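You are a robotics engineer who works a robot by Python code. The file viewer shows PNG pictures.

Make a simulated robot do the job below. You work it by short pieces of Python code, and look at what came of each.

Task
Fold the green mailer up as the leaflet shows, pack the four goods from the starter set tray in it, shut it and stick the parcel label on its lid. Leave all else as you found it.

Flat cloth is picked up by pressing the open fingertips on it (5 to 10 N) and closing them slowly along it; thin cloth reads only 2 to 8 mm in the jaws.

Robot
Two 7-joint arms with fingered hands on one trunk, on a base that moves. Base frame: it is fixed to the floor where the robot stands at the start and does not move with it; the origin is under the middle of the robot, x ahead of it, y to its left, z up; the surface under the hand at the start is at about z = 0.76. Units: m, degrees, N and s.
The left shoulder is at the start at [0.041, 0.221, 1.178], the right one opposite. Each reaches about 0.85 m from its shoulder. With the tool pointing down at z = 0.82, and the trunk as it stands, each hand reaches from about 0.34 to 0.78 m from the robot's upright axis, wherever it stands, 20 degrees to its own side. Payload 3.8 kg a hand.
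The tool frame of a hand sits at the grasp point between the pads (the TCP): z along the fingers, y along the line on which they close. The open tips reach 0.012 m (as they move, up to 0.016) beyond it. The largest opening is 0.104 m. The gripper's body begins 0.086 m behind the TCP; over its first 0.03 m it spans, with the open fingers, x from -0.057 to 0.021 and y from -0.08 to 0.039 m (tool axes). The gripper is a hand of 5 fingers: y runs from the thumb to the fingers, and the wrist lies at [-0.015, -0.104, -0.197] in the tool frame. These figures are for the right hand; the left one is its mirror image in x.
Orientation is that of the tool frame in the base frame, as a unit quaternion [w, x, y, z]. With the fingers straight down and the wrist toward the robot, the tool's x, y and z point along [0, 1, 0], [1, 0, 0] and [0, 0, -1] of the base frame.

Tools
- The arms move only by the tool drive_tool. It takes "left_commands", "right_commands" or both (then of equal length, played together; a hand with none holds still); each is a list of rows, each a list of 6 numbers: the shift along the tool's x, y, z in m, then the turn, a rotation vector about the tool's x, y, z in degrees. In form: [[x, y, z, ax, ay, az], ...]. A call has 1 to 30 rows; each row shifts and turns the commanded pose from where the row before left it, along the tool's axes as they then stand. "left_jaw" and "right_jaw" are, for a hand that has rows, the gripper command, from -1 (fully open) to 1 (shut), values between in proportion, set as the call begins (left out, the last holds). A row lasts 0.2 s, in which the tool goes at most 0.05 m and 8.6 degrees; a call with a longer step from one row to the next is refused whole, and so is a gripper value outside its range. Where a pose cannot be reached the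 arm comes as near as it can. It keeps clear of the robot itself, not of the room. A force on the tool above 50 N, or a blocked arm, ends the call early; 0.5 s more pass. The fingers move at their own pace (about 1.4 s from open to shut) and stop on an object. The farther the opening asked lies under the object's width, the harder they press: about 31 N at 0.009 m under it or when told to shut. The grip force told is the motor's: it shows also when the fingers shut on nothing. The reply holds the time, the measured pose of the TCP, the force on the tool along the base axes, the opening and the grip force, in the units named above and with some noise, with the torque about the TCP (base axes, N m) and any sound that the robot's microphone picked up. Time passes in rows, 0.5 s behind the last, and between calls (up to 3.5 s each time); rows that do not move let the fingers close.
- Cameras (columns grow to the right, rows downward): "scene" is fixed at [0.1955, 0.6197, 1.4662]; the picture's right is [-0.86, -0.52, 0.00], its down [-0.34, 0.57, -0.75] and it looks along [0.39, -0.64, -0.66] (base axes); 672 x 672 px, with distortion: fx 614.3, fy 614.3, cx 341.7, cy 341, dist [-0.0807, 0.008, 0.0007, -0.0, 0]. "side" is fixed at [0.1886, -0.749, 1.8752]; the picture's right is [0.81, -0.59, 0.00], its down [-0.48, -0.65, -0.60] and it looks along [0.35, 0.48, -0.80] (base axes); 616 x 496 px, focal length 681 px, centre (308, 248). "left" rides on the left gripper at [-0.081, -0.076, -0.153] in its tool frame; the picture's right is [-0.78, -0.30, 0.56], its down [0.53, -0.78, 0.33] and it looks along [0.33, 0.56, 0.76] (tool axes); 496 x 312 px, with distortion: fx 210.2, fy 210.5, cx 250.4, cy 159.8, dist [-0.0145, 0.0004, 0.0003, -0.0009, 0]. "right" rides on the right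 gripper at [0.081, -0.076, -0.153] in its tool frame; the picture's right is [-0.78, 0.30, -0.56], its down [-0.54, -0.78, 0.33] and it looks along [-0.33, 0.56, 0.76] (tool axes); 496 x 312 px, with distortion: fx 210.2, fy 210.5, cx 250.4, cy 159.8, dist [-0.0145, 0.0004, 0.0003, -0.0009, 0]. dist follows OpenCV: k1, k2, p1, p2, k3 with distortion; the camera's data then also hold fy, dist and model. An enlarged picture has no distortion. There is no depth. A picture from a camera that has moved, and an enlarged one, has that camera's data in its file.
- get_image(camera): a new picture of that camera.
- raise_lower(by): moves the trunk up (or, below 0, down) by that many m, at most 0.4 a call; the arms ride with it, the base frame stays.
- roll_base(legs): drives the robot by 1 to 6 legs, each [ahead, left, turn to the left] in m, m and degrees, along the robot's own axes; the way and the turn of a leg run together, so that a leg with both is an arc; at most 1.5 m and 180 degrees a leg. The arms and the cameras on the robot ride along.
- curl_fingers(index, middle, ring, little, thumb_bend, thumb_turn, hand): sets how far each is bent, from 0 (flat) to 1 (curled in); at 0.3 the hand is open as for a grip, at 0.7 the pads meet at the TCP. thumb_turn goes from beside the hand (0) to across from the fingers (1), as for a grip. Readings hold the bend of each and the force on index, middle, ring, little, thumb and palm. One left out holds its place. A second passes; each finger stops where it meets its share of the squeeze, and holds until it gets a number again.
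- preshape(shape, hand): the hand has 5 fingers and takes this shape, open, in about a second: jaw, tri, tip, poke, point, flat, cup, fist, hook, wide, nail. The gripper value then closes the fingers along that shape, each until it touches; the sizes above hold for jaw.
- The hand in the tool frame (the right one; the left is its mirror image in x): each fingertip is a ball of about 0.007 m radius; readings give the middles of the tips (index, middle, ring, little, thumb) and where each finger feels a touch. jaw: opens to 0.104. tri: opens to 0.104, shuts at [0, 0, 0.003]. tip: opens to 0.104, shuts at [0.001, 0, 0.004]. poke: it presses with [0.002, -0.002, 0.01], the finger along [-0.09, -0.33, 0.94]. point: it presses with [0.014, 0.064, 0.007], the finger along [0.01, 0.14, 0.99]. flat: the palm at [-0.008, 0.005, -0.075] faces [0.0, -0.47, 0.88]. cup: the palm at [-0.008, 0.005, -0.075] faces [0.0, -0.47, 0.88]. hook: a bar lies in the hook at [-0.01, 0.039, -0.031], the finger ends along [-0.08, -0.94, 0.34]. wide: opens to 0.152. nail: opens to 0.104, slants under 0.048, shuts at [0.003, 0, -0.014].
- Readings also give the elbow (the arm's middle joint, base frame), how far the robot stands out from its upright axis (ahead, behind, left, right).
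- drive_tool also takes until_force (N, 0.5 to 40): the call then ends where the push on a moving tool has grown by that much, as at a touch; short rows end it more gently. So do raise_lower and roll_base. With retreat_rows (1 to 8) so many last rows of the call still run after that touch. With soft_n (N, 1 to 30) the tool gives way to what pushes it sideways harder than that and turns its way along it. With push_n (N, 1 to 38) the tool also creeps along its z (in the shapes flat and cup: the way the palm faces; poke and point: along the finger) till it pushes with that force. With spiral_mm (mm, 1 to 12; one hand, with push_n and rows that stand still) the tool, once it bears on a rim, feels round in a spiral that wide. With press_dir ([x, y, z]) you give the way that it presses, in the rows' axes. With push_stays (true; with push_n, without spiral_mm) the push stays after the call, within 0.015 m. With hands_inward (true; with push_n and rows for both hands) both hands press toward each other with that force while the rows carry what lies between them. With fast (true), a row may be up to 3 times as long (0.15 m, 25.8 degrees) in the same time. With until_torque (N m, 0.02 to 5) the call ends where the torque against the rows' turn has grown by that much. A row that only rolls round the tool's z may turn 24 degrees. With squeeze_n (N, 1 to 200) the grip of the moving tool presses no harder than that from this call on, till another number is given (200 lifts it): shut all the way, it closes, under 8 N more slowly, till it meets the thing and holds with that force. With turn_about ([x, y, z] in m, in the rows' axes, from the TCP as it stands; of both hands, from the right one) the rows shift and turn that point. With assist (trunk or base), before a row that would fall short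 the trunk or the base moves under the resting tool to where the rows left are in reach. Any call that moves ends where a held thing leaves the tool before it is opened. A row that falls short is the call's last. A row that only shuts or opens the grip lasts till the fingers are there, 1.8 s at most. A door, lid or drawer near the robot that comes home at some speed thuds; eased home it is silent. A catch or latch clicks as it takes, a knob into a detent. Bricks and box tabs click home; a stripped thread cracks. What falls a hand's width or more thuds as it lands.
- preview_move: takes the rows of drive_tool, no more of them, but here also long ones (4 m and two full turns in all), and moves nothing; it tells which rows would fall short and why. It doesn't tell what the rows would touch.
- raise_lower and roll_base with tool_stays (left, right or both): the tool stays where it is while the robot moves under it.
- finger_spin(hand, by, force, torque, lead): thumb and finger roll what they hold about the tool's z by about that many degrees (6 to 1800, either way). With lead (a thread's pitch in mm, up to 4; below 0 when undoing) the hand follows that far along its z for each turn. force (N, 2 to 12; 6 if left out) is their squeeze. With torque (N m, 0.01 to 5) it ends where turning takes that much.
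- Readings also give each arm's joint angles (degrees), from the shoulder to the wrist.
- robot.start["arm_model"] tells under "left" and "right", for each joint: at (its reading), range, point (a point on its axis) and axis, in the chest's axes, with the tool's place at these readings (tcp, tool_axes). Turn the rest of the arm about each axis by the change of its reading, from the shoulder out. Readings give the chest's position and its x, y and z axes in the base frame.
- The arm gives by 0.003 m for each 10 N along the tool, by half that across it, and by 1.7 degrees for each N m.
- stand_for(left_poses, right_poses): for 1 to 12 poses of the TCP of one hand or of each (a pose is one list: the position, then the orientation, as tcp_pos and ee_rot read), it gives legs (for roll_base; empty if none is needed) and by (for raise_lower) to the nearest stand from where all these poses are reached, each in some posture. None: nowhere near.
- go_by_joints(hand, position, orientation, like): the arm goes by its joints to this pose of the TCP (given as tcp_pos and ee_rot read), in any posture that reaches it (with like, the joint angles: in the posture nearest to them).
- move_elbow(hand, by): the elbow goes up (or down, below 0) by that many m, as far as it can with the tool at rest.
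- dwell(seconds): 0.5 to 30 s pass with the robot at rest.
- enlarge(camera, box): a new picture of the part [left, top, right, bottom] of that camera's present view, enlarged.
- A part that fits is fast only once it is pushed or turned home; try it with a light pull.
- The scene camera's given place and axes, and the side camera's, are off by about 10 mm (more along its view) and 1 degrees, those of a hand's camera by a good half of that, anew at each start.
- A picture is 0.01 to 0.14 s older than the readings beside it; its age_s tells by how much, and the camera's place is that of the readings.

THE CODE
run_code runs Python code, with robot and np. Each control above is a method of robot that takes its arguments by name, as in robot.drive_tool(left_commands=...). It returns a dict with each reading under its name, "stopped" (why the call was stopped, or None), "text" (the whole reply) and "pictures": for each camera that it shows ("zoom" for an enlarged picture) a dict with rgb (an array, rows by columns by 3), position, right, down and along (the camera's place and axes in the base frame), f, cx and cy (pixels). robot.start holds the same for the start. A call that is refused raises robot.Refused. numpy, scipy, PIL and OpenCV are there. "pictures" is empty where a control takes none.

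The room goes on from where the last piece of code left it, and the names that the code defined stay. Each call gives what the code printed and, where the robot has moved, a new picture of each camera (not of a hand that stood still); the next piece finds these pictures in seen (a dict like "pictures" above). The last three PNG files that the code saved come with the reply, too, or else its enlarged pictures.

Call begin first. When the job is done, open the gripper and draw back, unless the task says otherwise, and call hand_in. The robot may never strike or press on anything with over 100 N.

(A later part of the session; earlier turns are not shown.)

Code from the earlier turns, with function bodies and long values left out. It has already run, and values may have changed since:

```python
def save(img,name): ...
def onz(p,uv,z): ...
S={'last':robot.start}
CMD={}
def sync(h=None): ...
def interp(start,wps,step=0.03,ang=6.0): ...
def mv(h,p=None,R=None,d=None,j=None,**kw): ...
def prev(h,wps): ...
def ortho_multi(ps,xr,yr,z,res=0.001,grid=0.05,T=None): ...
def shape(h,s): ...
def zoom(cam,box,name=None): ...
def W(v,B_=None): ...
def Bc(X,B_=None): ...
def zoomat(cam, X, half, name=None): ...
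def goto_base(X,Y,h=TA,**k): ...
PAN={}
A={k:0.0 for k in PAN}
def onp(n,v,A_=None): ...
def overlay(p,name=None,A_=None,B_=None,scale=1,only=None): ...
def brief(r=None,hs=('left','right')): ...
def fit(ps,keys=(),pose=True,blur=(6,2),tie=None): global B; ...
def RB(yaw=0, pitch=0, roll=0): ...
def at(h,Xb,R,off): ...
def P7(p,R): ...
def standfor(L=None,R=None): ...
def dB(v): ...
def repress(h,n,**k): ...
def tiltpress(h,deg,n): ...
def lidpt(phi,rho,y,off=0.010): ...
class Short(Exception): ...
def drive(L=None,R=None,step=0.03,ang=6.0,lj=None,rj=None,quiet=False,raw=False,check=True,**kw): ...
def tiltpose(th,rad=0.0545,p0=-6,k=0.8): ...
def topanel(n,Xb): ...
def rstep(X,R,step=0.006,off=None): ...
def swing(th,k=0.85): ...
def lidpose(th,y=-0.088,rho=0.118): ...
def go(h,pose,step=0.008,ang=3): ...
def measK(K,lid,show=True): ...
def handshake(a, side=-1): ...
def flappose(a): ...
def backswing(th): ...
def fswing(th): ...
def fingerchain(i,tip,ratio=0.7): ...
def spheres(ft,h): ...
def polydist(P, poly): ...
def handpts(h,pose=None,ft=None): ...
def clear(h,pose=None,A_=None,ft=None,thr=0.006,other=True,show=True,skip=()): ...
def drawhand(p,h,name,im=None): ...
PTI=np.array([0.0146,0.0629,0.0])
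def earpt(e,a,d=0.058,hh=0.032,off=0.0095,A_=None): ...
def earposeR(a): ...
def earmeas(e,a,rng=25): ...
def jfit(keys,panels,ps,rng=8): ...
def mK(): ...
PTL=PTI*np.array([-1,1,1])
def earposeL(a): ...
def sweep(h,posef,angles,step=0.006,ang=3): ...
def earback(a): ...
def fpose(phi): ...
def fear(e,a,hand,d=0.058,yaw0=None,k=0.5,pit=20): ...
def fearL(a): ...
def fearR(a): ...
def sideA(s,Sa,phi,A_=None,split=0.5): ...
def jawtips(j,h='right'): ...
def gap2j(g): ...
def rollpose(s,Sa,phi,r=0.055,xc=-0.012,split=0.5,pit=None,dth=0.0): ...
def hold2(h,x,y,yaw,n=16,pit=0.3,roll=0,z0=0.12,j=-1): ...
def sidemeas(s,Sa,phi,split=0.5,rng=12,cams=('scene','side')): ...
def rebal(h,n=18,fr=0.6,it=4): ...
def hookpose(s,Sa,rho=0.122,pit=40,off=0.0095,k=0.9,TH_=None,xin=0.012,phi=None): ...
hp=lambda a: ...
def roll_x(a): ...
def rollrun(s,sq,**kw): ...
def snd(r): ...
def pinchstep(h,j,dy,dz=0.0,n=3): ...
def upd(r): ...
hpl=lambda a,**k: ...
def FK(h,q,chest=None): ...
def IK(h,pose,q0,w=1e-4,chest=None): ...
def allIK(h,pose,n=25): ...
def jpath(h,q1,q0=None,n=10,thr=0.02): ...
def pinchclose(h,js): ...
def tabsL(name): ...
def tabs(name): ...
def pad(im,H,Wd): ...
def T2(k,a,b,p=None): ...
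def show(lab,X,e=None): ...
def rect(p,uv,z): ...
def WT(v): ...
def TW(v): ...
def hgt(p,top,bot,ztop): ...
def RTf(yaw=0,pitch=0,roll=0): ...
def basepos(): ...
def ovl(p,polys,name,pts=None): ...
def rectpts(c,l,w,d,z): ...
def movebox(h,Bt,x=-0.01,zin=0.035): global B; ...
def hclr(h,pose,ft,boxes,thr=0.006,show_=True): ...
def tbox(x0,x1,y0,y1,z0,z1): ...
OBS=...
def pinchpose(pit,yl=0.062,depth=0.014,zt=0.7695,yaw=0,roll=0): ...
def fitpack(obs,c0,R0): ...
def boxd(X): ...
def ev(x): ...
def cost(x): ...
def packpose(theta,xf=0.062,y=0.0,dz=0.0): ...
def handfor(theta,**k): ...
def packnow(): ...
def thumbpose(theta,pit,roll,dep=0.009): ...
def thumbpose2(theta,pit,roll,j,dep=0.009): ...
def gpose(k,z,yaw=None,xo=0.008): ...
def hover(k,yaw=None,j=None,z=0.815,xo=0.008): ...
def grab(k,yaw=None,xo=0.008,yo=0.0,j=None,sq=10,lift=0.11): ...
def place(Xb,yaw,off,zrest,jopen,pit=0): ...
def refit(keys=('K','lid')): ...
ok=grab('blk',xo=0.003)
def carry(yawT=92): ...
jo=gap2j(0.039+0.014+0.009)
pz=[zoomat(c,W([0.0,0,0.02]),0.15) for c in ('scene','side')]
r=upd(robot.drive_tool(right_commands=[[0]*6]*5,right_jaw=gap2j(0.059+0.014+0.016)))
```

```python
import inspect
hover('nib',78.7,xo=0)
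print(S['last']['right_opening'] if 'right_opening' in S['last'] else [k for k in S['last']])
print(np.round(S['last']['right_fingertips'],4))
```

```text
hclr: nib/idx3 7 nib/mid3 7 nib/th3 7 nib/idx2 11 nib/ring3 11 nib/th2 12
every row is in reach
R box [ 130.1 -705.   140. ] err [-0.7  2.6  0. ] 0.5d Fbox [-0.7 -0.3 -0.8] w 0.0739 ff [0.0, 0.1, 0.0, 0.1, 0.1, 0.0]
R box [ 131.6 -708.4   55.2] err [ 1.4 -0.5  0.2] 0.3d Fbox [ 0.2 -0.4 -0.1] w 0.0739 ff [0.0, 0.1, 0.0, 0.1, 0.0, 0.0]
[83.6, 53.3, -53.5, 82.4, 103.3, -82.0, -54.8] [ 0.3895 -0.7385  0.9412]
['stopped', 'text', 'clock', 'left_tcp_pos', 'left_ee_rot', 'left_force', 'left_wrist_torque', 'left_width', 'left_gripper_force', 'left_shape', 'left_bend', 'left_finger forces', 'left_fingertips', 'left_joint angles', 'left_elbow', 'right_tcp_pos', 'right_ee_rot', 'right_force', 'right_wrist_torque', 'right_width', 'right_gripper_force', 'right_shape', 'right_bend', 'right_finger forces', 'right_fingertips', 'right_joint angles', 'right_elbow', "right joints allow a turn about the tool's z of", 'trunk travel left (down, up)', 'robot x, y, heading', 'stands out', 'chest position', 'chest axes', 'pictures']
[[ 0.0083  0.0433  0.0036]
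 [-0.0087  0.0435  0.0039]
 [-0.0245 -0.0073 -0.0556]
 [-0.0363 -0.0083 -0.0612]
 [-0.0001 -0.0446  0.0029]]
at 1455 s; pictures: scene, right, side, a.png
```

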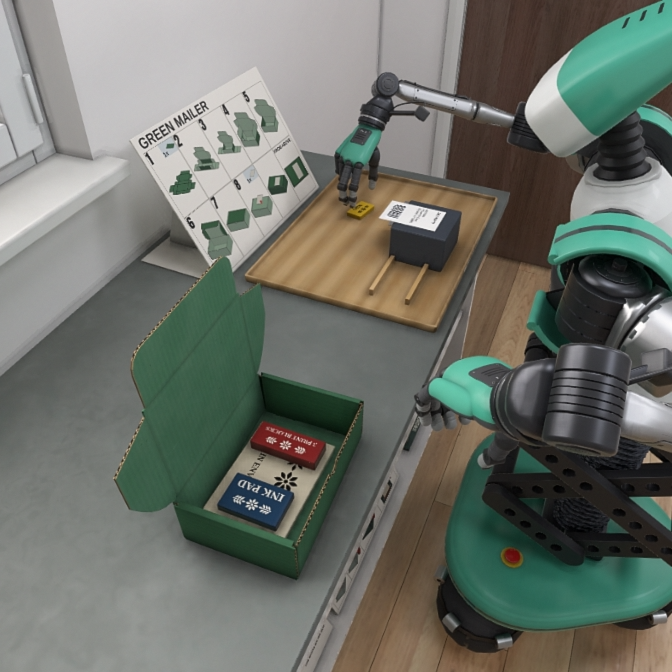

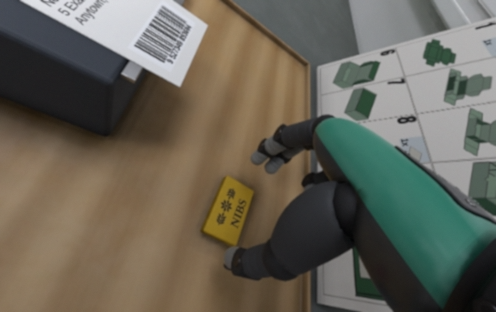

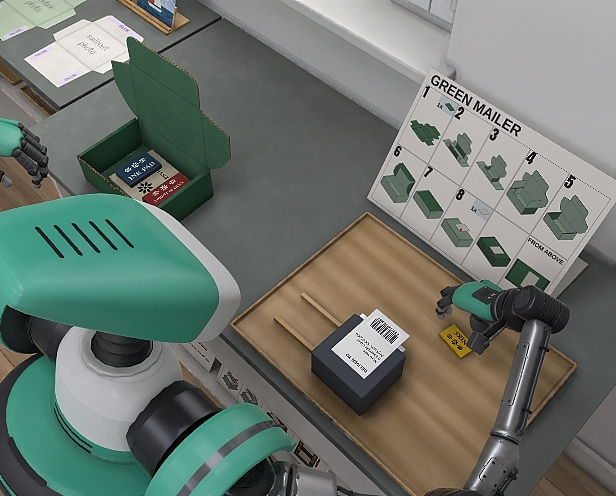

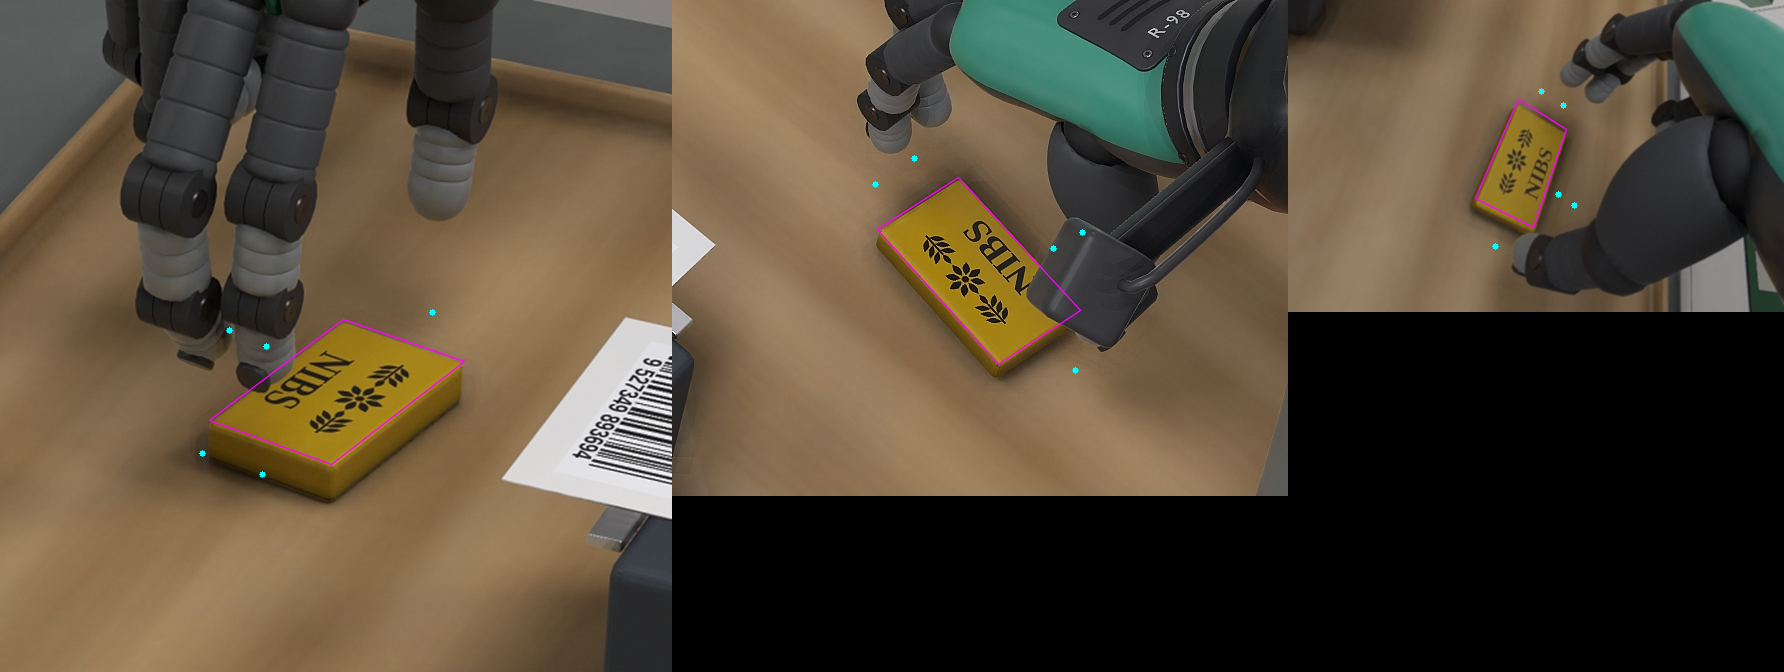

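```python
ok=grab('nib',78.7,xo=0,sq=9)
print(ok)
z=zoomat('side',CMD['right'][0],0.1); z2=zoomat('scene',CMD['right'][0],0.1)
save(np.hstack([pad(z['rgb'],672,616),z2['rgb']]),'a.png')
```

```text
R box [ 130.5 -709.3   38.3] err [ 0.5 -1.6 -1.7] 0.3d Fbox [-1.   0.2  0.3] w 0.0739 ff [0.0, 0.0, 0.0, 0.0, 0.1, 0.1]
touch [None, [-0.0113, 0.0443, 0.0115], None, None, None] [0.7742 0.7739 0.8335 0.8391 0.7749]
R box [ 130.7 -709.    19.7] err [-0.9 -2.   0.1] 0.1d Fbox [ 0.5  0.3 -0.3] w 0.0547 ff [4.0, 4.6, 0.0, 0.0, 8.6, 0.0]
[[0.0082, 0.0293, 0.0042], [-0.009, 0.0294, 0.004], None, None, [-0.0008, -0.0309, 0.003]]
R box [ 131.8 -707.6  130. ] err [-0.1 -0.4  0.4] 0.0d Fbox [-0.2  0.   0.1] w 0.0547 ff [3.7, 4.6, 0.0, 0.0, 8.4, 0.1]
[[0.0088, 0.03, 0.0041], [-0.0085, 0.0304, 0.0045], None, None, [0.0003, -0.0302, 0.0026]]
True
at 1464 s; pictures: scene, right, side, a.png
```

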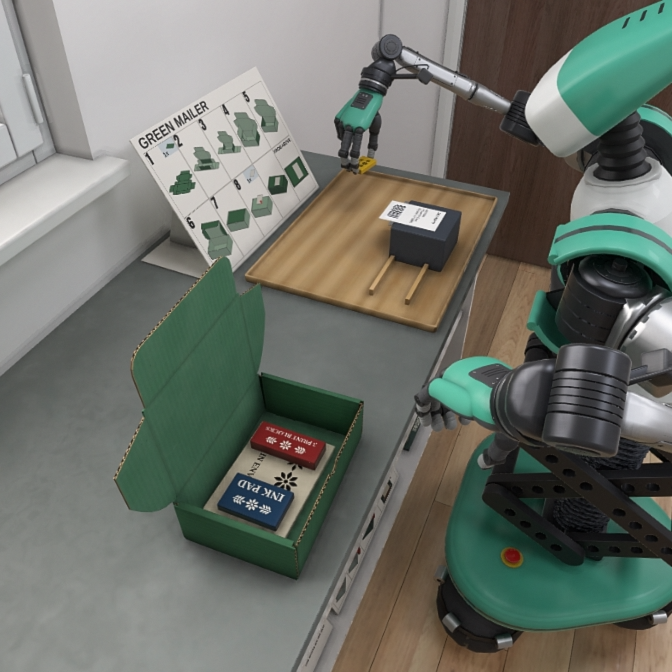

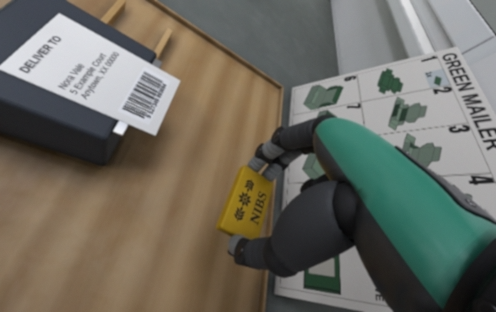

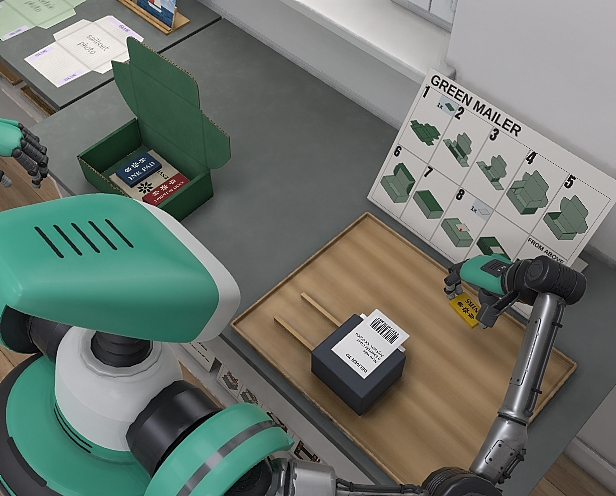

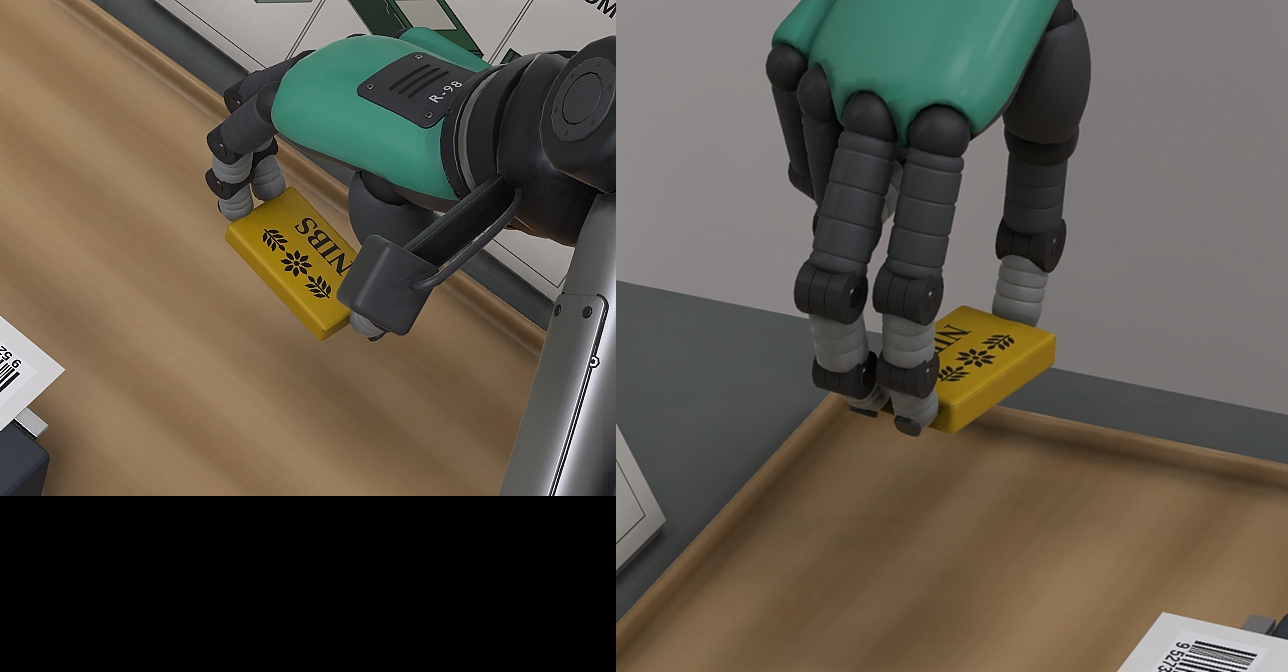

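```python
carry()
ft=S['last']['right_fingertips']
for yaw in (0,10,180):
    R=RB(yaw,0); P=lambda z: at('right',[0.004,-0.009,z],R,[0.002,0,0.012])
    print(yaw); clear('right',P(0.009),thr=0.008,ft=ft,skip=('base',))
    print(prev('right',interp(CMD['right'],[P(0.18)],0.08,20)+[P(0.009)]).split('\n')[0][:300])
print(S['last']['right_joint angles'])
```

```text
R box [ -21.8 -677.1  184.6] err [-1.  -3.7 -0.4] 0.5d Fbox [-0.1  0.  -0.1] w 0.0545 ff [4.0, 4.5, 0.1, 0.1, 8.6, 0.1]
elbow [ 0.3291 -0.778   0.9805]
base [0.0467, 0.1737, 8.2] None
[ 0.5183 -0.0462  0.9438]
0
   clr: 
every row is in reach
10
   clr: 
every row is in reach
180
   clr: lid/wrist -41 tuck/wrist -30 lid/cam -20 DR/cam -9
every row is in reach
[86.3, 68.2, -41.6, 111.7, 121.1, -92.8, -43.2]
at 1470 s; pictures: scene, right, left, side
```

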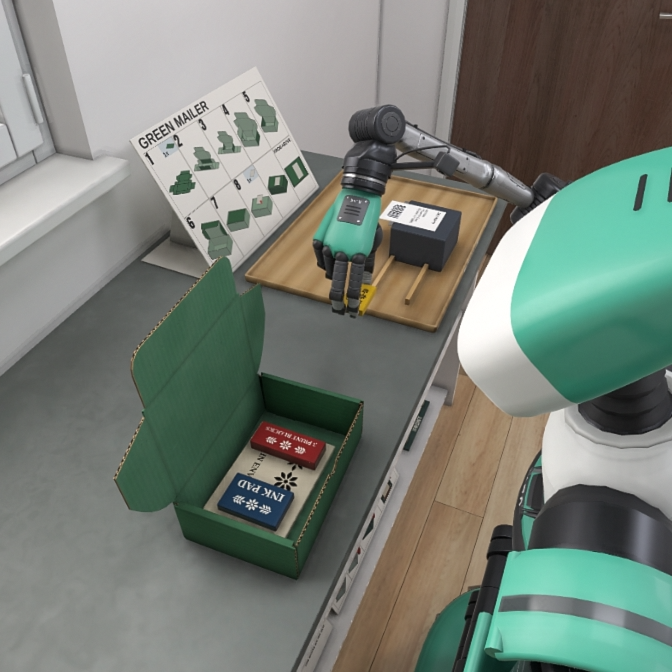

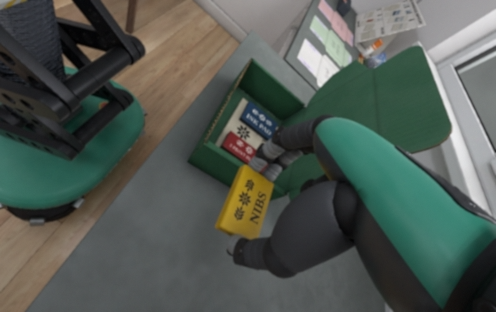

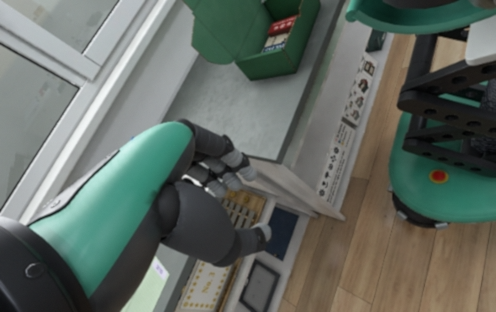

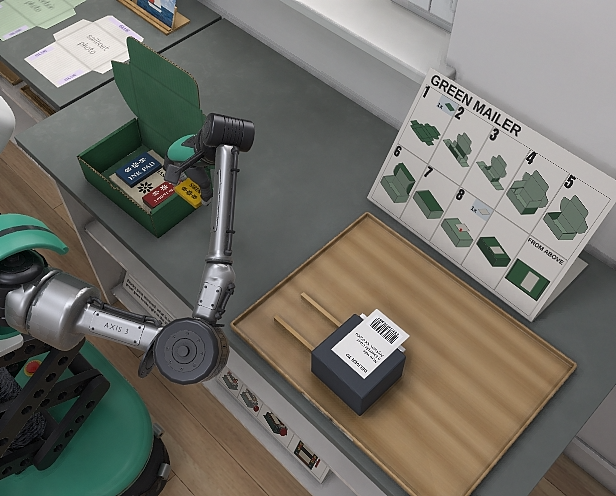

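```python
R=RB(0,0); P=lambda z: at('right',[0.004,-0.009,z],R,[0.002,0,0.012])
path=interp(CMD['right'],[P(0.16)],0.03,6)
for q in path[::3]: clear('right',q,thr=0.015,ft=ft)
drive(R=[P(0.16)],step=0.03); sync('right')
drive(R=[P(0.05)],step=0.015)
print(S['last']['right_joint angles'],WT(S['last']['right_elbow']))
z=zoomat('scene',W([0,0,0.03]),0.1); z2=zoomat('right',W([0,0,0.03]),0.1); z3=zoomat('side',W([0,0,0.03]),0.1)
save(np.hstack([z['rgb'],pad(z2['rgb'],672,496),pad(z3['rgb'],672,616)]),'a.png')
```

```text
clr: 
   clr: 
   clr: 
   clr: 
   clr: 
R box [  4.2 -11.7 171.9] err [ 0.4 -0.7 -0.1] 0.3d Fbox [-0.8  1.3 -0.3] w 0.0545 ff [3.7, 5.2, 0.0, 0.0, 8.9, 0.1]
R box [  3.8 -10.9  60.6] err [-0.2  0.  -1.4] 0.3d Fbox [ 0.3 -0.6 -0.1] w 0.0544 ff [3.5, 4.9, 0.1, 0.0, 8.6, 0.0]
[103.3, 34.2, -84.2, 127.9, 51.5, -94.3, 88.1] [ 0.4311 -0.1931  0.9911]
at 1475 s; pictures: scene, right, side, a.png
```

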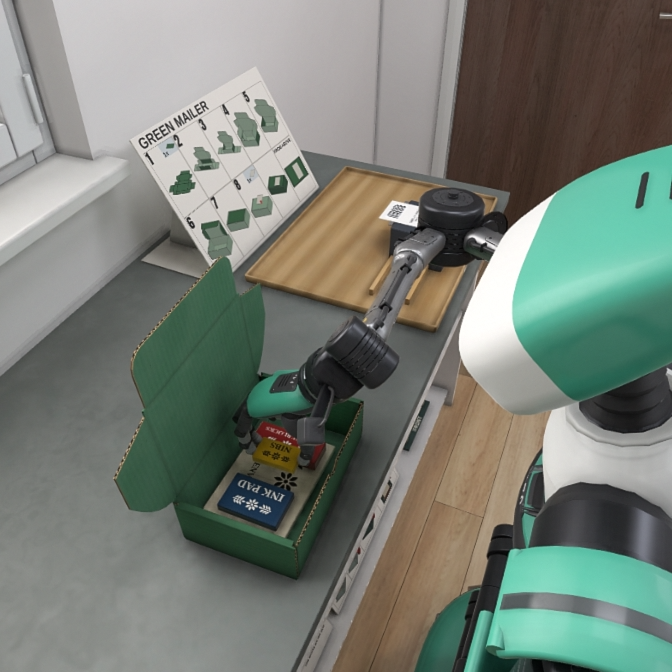

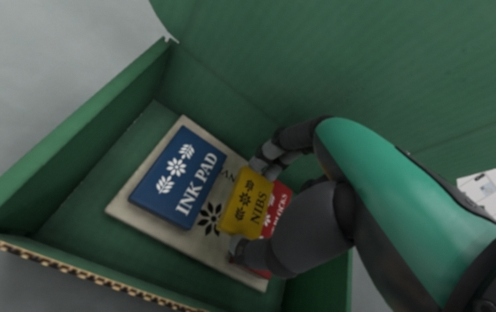

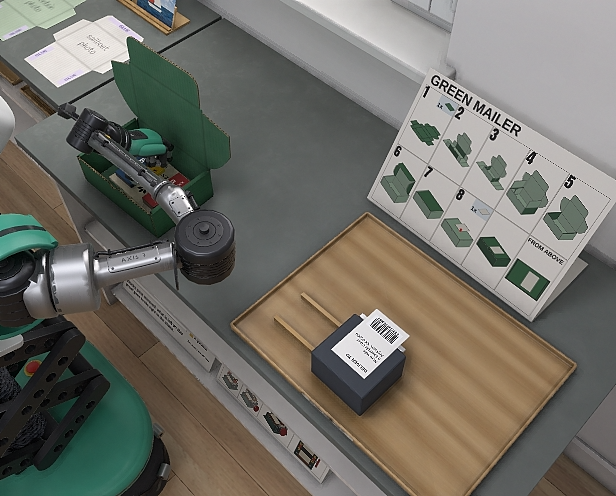

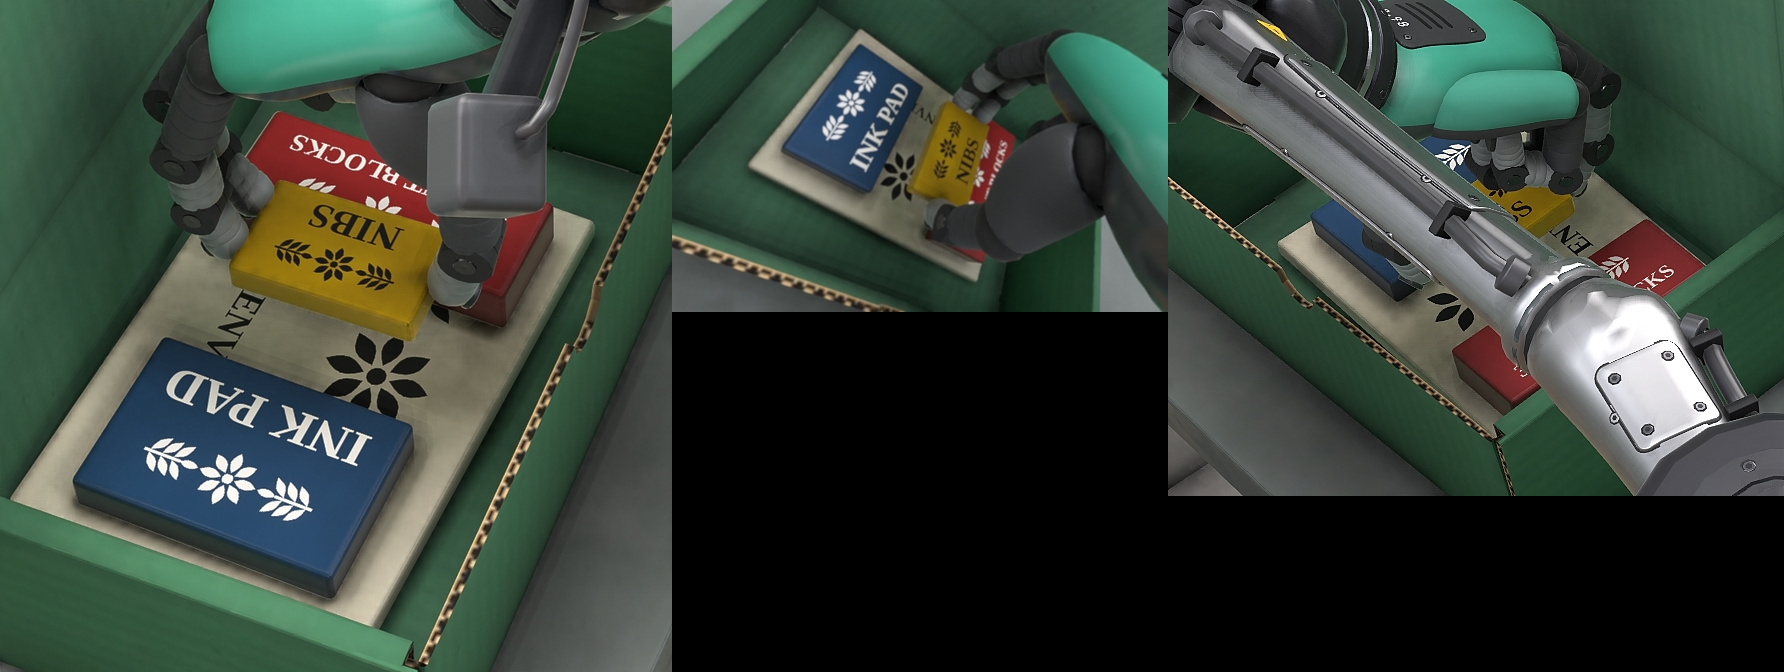

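```python
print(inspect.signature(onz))
c=np.array([onz(z,uv,0.76+0.0605) for uv in [(277,181),(230,262),(408,318),(445,232)]])
print(np.round(Bc(c),4))
c=np.array([onz(z,uv,0.76+0.021) for uv in [(165,338),(412,422),(335,570),(72,482)]])
print(np.round(Bc(c),4))
```

```text
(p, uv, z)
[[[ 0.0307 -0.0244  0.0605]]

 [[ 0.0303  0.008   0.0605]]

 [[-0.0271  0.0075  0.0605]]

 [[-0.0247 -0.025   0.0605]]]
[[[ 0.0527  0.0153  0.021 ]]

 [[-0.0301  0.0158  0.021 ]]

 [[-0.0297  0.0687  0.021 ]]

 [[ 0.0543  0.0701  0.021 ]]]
at 1475 s; pictures: none, as the robot has not moved
```

```python
P=lambda z: at('right',[0.008,-0.009,z],R,[0.002,0,0.0105])
drive(R=[P(0.021)],step=0.012)
r=drive(R=[P(0.004)],step=0.002,until_force=1.8); print(r['stopped'],r.get('right_touch'))
r=upd(robot.drive_tool(right_commands=[[0]*6]*4,right_jaw=gap2j(0.059+0.014+0.009))); brief(r,('right',))
mv('right',d=[0,0,0.02],step=0.006,quiet=True); mv('right',d=[0,0,0.13],step=0.025,quiet=True)
z=zoomat('scene',W([0,0,0.03]),0.13); z2=zoomat('right',W([0,0,0.03]),0.12)
save(np.hstack([z['rgb'],pad(z2['rgb'],672,496)]),'a.png')
```

```text
R box [  7.5 -10.6  32.1] err [-0.6  0.3  0.6] 0.3d Fbox [ 0.6 -0.  -0.4] w 0.0544 ff [3.6, 5.0, 0.0, 0.0, 8.7, 0.0]
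R box [  7.1 -11.3  24.3] err [0. 0. 0.] 0.0d Fbox [1.1 0.1 1.7] w 0.0544 ff [3.9, 4.9, 0.1, 0.0, 8.9, 0.0]
  >> stopped in row 6 (right hand): the force on the tool changed by as much as was asked; the commanded pose now lies on the row's line, as far along as the tool got
stopped in row 6 (right hand): the force on the tool changed by as much as was asked; the commanded pose now lies on the row's line, as far along as the tool got [[0.0084, 0.0294, 0.0031], [-0.0092, 0.0301, 0.0036], None, None, [0.0017, -0.0304, 0.0036]]
R box [  7.2 -11.3  24. ] err [ 0.1  0.1 -0.3] 0.2d Fbox [-0.  -0.8 -0.5] w 0.0665 ff [0.0, 0.0, 0.0, 0.1, 0.0, 0.0]
at 1482 s; pictures: scene, right, side, a.png
```

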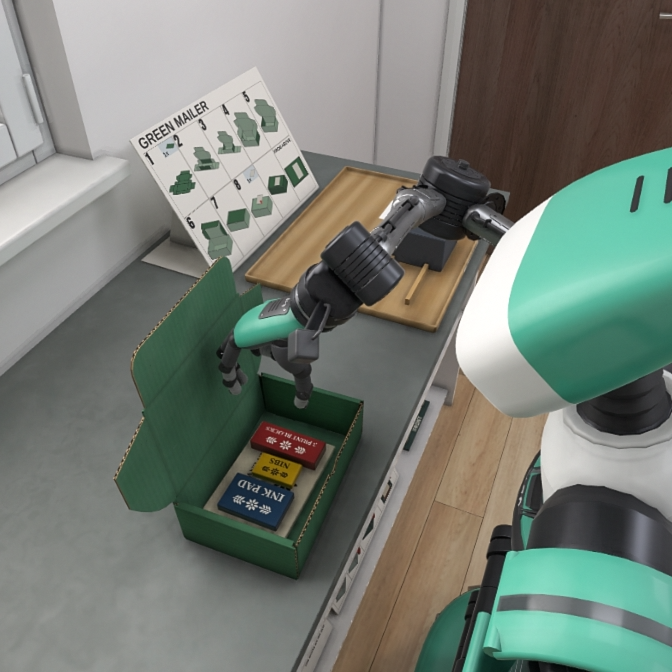

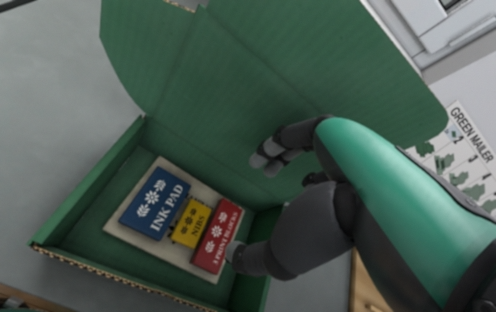

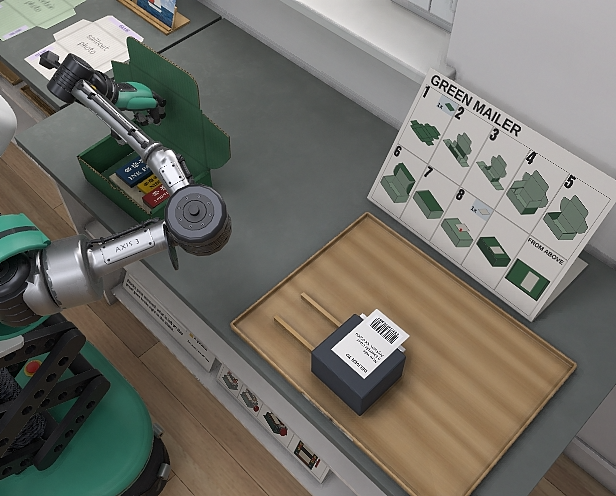

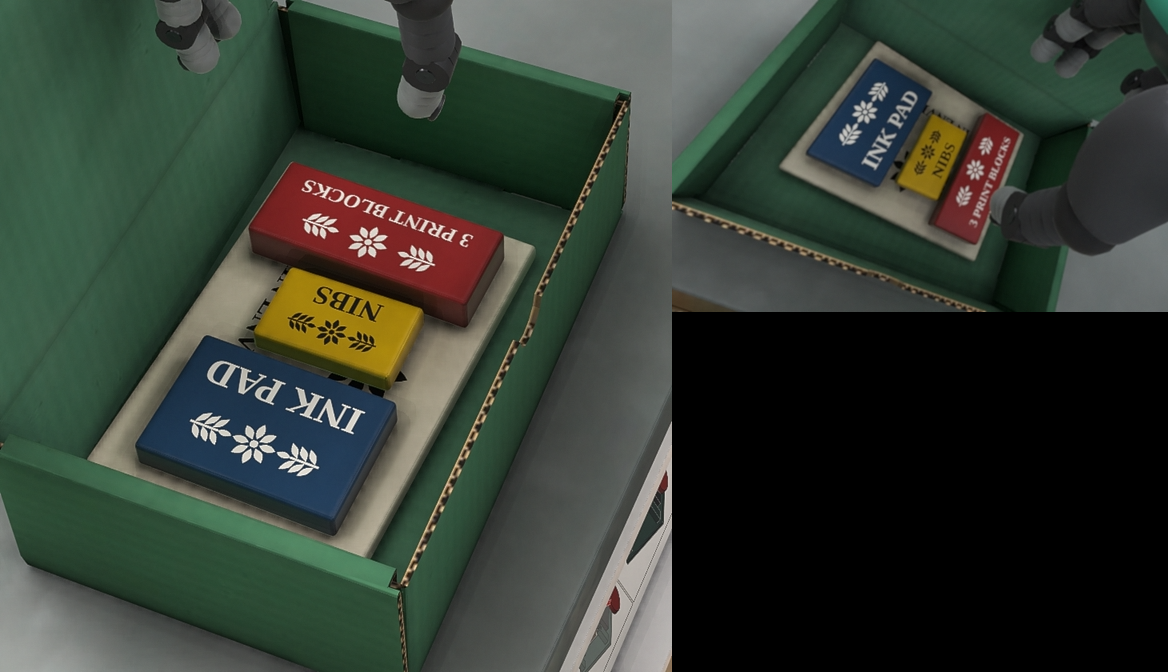

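```python
z=zoom('side',[365,140,590,320],'a.png')
z2=zoom('side',[110,260,340,490],'b.png')
z3=zoom('scene',[170,130,330,290],'c.png')
```

```text
at 1482 s; pictures: a.png, b.png, c.png
```

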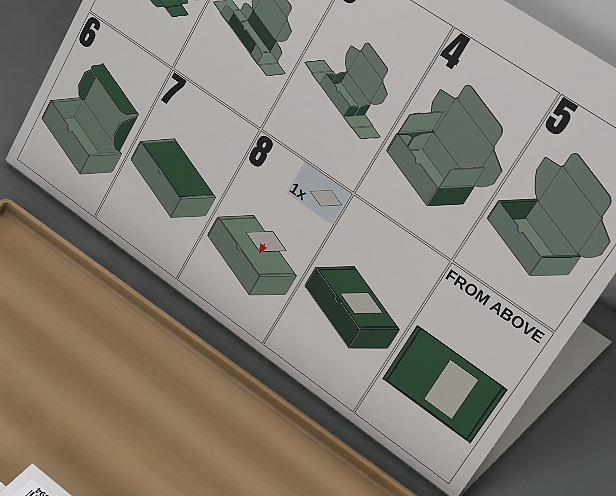

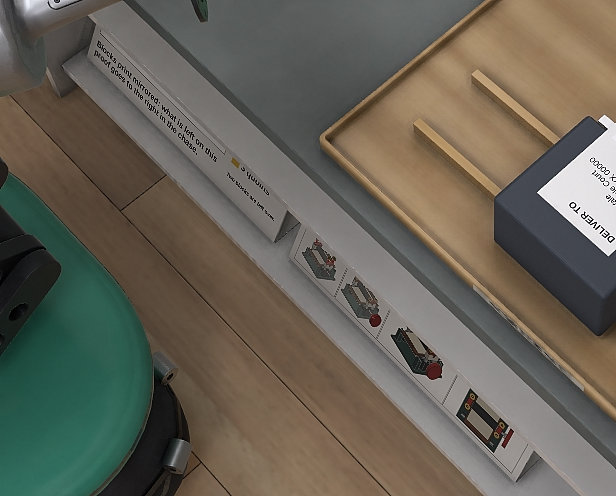

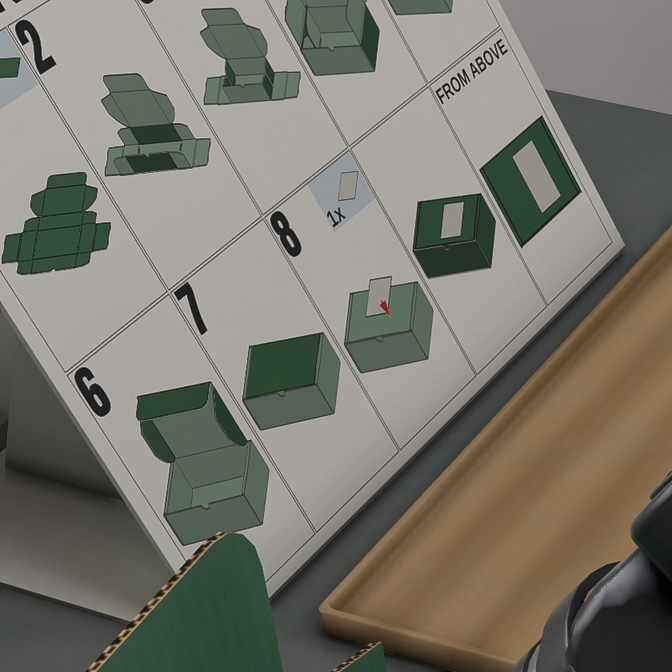

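```python
print(PTI,PTL); print(PAN['lid']); print(PAN['DL']); print(PAN['DR']); print(PAN['tuck'])
print(WT(S['last']['chest position']),S['last']['trunk travel left (down, up)'],S['last']['left_joint angles'])
```

```text
[0.0146 0.0629 0.    ] [-0.0146  0.0629  0.    ]
('K', (0.151, 0, 0.0015), (0, -1, 0), array([[ 0.151 , -0.107 ,  0.0015],
       [ 0.151 ,  0.107 ,  0.0015],
       [ 0.3005,  0.107 ,  0.0015],
       [ 0.3005, -0.107 ,  0.0015]]))
('lid', (0, 0.107, 0.0015), (1, 0, 0), array([[0.154 , 0.107 , 0.0015],
       [0.156 , 0.12  , 0.0015],
       [0.168 , 0.139 , 0.0015],
       [0.19  , 0.158 , 0.0015],
       [0.216 , 0.173 , 0.0015],
       [0.27  , 0.173 , 0.0015],
       [0.294 , 0.107 , 0.0015]]))
('lid', (0, -0.107, 0.0015), (-1, 0, 0), array([[ 0.154 , -0.107 ,  0.0015],
       [ 0.156 , -0.12  ,  0.0015],
       [ 0.168 , -0.139 ,  0.0015],
       [ 0.19  , -0.158 ,  0.0015],
       [ 0.216 , -0.173 ,  0.0015],
       [ 0.27  , -0.173 ,  0.0015],
       [ 0.294 , -0.107 ,  0.0015]]))
('lid', (0.3005, 0, 0.0015), (0, -1, 0), array([[ 0.3005, -0.102 ,  0.0015],
       [ 0.3005,  0.102 ,  0.0015],
       [ 0.35  ,  0.102 ,  0.0015],
       [ 0.363 ,  0.097 ,  0.0015],
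       [ 0.369 ,  0.084 ,  0.0015],
       [ 0.369 , -0.084 ,  0.0015],
       [ 0.363 , -0.097 ,  0.0015],
       [ 0.35  , -0.102 ,  0.0015]]))
[0.1376 0.1675 1.0197] [-0.106, 0.35] [110.4, 146.7, -62.7, 118.9, -37.5, 96.6, 121.2]
at 1482 s; pictures: none, as the robot has not moved
```

```python
r=shape('left','point'); FTL=np.array(r['left_fingertips'])
def flapX(side,l,d,th,phi=0,off=0.0085):
    k='DL' if side>0 else 'DR'; A_=dict(A); A_[k]=th; A_['lid']=phi
    return onp(k,[0.151+l,side*(0.107+d),0.0015-off],A_),A_
def phiof(th,l=0.052,d=0.05,M=0.12):
    return A0lid+min(1,th/33)*M*l/d*np.cos(np.radians(th))/0.005*(1 if th<90 else 0.6)
A0lid=-2.0
def flappose(side,th,l=0.052,d=0.05,phi=None):
    h='left' if side>0 else 'right'
    X,A_=flapX(side,l,d,th,phiof(th,l,d) if phi is None else phi)
    yaw=-side*np.interp(th,[0,60,120],[110,92,58]); R=RB(yaw,np.interp(th,[0,120],[12,18]),0)
    off=FTL[0]*[side,1,1]
    return at(h,X,R,off),A_
for th in (-8,0,15,33,45,60,75,90,105,120,125):
    P,A_=flappose(1,max(th,-8)); print(th,round(A_['lid'],1),np.round(flapX(1,.052,.05,th,A_['lid'])[0],3),end=''); clear('left',P,A_,FTL,thr=0.012,other=False)
PH=lambda z,y=0.045:(W([-0.0768,y,z]),RB(0,0))
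standfor(L=[flappose(1,t)[0] for t in (0,33,60,90,120)],R=[PH(0.12),PH(0.05)])
print(prev('right',[PH(0.14),PH(0.05)]).split('\n')[0][:300])
P0=flappose(1,-12,phi=-2)[0]
print(prev('left',interp(CMD['left'],[(P0[0]+[0,0,0.1],P0[1])],0.08,15)+[flappose(1,t)[0] for t in (0,33,60,90,120)]).split('\n')[0][:400])
```

```text
left point bend [0.28, 0.97, 0.97, 0.97, 0.95, 0.6] tips [[-0.0141, 0.0642, -0.0005], [0.0095, -0.0086, -0.0521], [0.0252, -0.0111, -0.0589], [0.036, -0.0092, -0.0621], [-0.0179, 0.0328, -0.0257]]
-8 -8.0 [0.102 0.155 0.125]   clr: DL/idx1 -3 DL/idx2 -3 DL/idx3 -2
0 -2.0 [0.089 0.157 0.127]   clr: DL/idx3 -0 DL/idx2 0 DL/idx1 3
15 9.0 [0.066 0.157 0.127]   clr: DL/idx3 -0 DL/idx2 4
33 18.9 [0.043 0.154 0.119]   clr: DL/idx3 -0 DL/idx2 6
45 15.6 [0.037 0.148 0.119]   clr: DL/idx3 -0 DL/idx2 5
60 10.5 [0.031 0.139 0.121]   clr: DL/idx3 -0 DL/idx2 5
75 4.5 [0.029 0.128 0.125]   clr: DL/idx3 -0 DL/idx2 4
90 -2.0 [0.031 0.116 0.131]   clr: DL/idx3 -0 DL/idx2 4
105 -5.9 [0.034 0.102 0.134]   clr: DL/idx3 -0 DL/idx2 5
120 -9.5 [0.041 0.089 0.136]   clr: DL/idx3 -0 DL/idx2 6
125 -10.6 [0.044 0.085 0.136]   clr: DL/idx3 -0 DL/idx2 6
{'text': 'legs: [[0.0, 0.0, -15.0]]\nby: 0.0', 'legs': [[0.0, 0.0, -15.0]], 'by': 0.0}
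every row is in reach
every row is in reach
at 1484 s; pictures: scene, left, side
```

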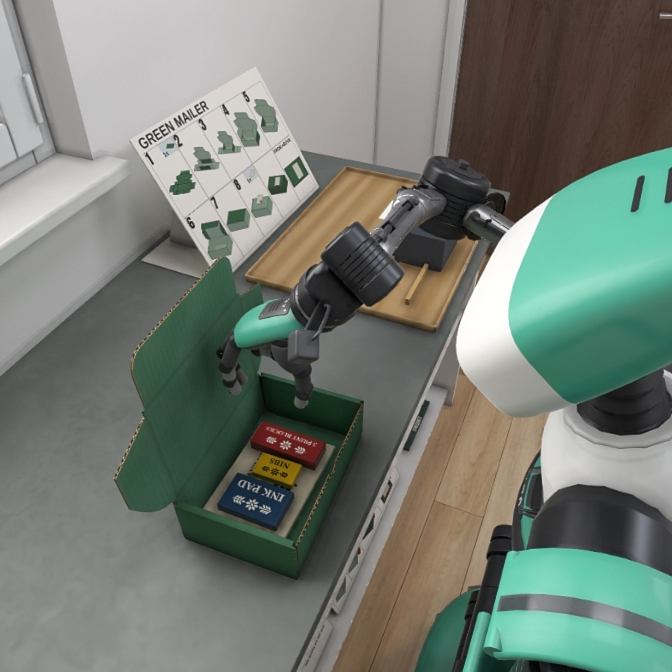

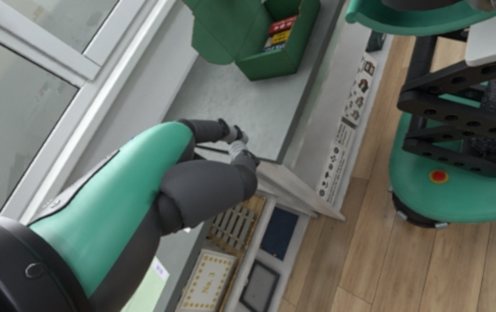

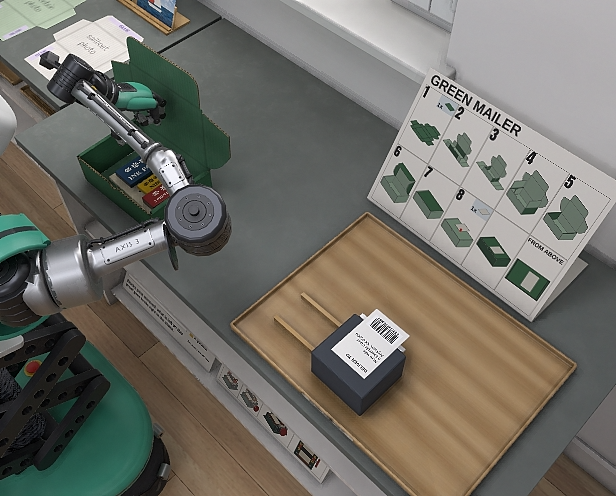

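```python
P0=flappose(1,0,phi=-2)[0]; Pw=(P0[0]+dB([0.018,0.05,0.0]),P0[1])
path=interp(CMD['left'],[(Pw[0]+[0,0,0.08],Pw[1]),Pw],0.04,8)
for q in path[::3]: clear('left',q,ft=FTL,thr=0.02)
drive(L=[(Pw[0]+[0,0,0.08],Pw[1])],R=[PH(0.13)],rj=gap2j(0.05),step=0.035); sync()
drive(L=[Pw],step=0.02)
print(S['last']['left_joint angles'],WT(S['last']['left_elbow']),S['last']['right_joint angles'],WT(S['last']['right_elbow']))
ps=refit(('lid','DL','DR','tuck'))
save(np.hstack([overlay(ps[0]),pad(overlay(ps[1]),672,616)]),'a.png')
```

```text
clr: 
   clr: 
   clr: 
   clr: 
   clr: 
L box [142.8 261.2 195. ] err [0.6 0.2 1.4] 0.2d Fbox [-0.4  0.7  0.4] w 0.096 ff [0.1, 0.0, 0.0, 0.0, 0.0, 0.0]
R box [-75.1  48.1 129.6] err [ 1.1  3.4 -0.4] 0.3d Fbox [-0.3  0.6  0.8] w 0.0356 ff [0.0, 0.0, 0.0, 0.0, 0.0, 0.1]
L box [140.3 260.9 111.1] err [-1.8 -0.5 -2.5] 0.2d Fbox [ 0.1 -0.6  0.4] w 0.096 ff [0.0, 0.0, 0.1, 0.0, 0.0, 0.1]
[101.9, 44.0, -69.9, 52.4, -53.5, 104.6, 90.0] [0.4002 0.5682 0.9955] [122.8, 20.1, -84.7, 129.6, 71.9, -100.0, 104.9] [ 0.4486 -0.1262  1.0869]
B [0.5428 0.1661 0.76  ] 10.71 {'lid': np.float64(-3.1), 'DL': np.float64(0.4), 'DR': np.float64(-7.7), 'tuck': np.float64(0.6)}
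at 1489 s; pictures: scene, right, left, side, a.png
```

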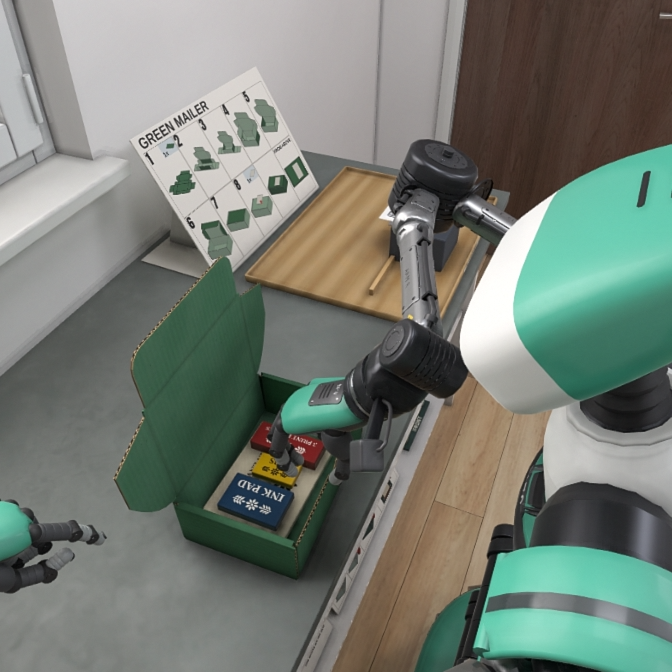

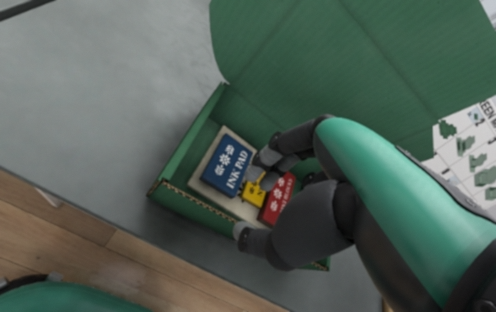

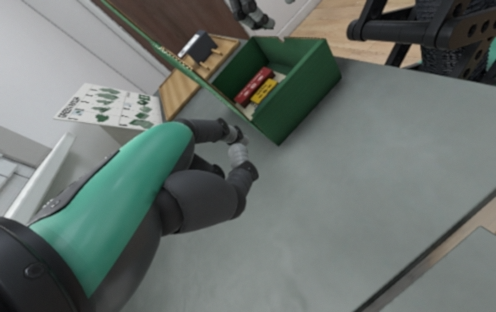

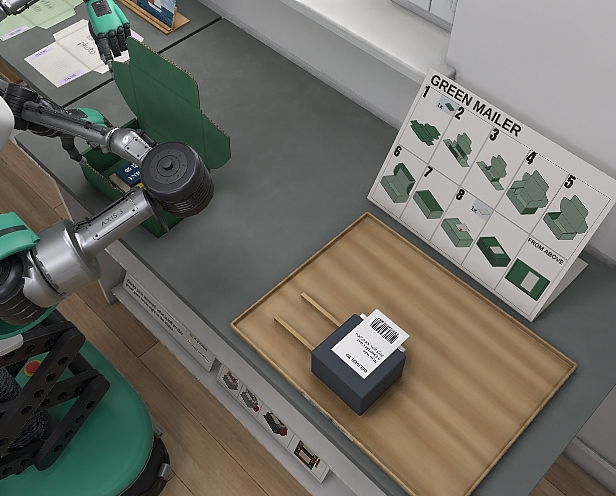

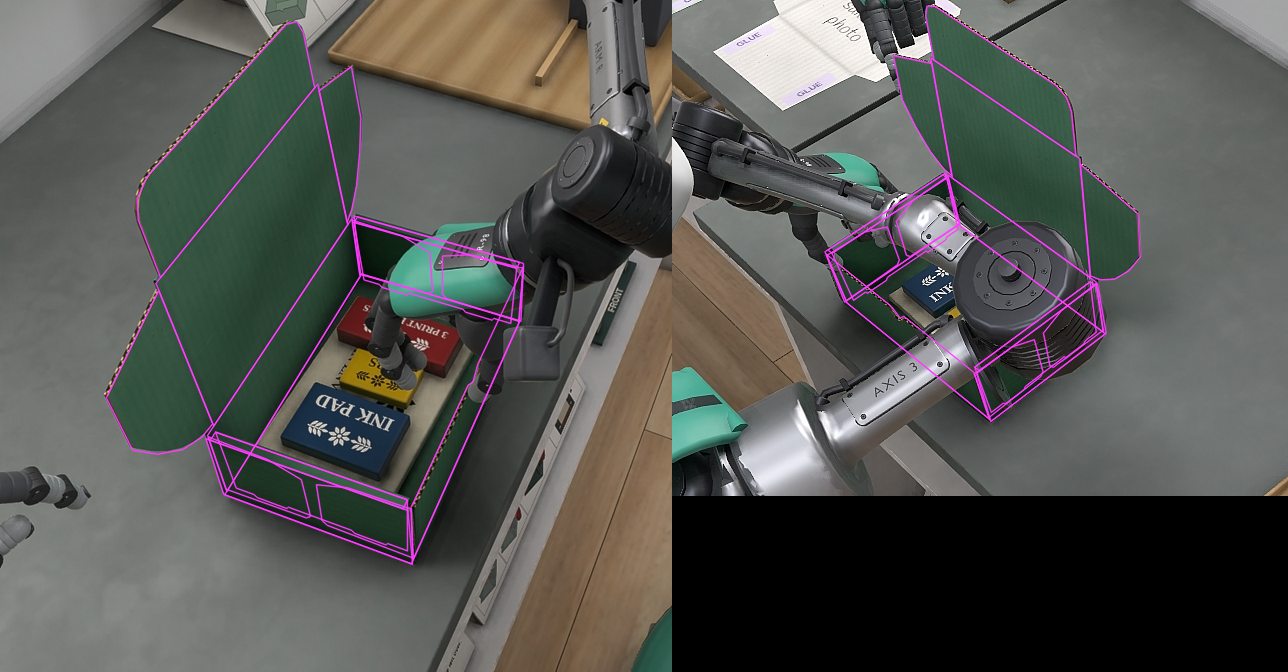

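```python
PH=lambda z,y=0.045:(W([-0.0778,y,z]),RB(0,0))
clear('right',PH(0.058),thr=0.01)
drive(R=[PH(0.058)],step=0.012,until_force=3)
r=upd(robot.drive_tool(right_commands=[[0]*6]*5,right_jaw=1.0,squeeze_n=25)); brief(r,('right',)); print(r['right_touch'])
r=upd(robot.drive_tool(right_commands=[[0]*6]*6,push_n=9,push_stays=True)); sync('right'); brief(r,('right',)); print(r['right_touch'])
ps=refit(('lid',))
save(np.hstack([overlay(ps[0]),pad(overlay(ps[1]),672,616)]),'a.png')
```

```text
clr: 
R box [-77.5  45.6  58.3] err [0.1 0.6 0.3] 0.2d Fbox [ 0.1 -0.1  0.3] w 0.0356 ff [0.0, 0.1, 0.0, 0.0, 0.0, 0.0]
R box [-77.4  44.9  57.7] err [ 0.4  0.  -0.3] 0.4d Fbox [1.4 0.8 1.4] w 0.0 ff [15.5, 10.7, 0.1, 0.0, 24.9, 0.1]
[[0.0092, -0.0018, 0.0038], [-0.0095, -0.002, 0.0039], None, None, [-0.0005, -0.0047, 0.0033]]
R box [-77.3  45.   57.3] err [0. 0. 0.] 0.0d Fbox [ 2.2 -0.1  9.8] w 0.0 ff [16.1, 11.3, 0.0, 0.0, 26.0, 0.0]
[[0.0095, -0.0019, 0.0034], [-0.0096, -0.0015, 0.0023], None, None, [0.0001, -0.005, 0.0027]]
B [0.5422 0.1658 0.76  ] 11.52 {'lid': np.float64(-2.7)}
at 1496 s; pictures: scene, right, side, a.png
```

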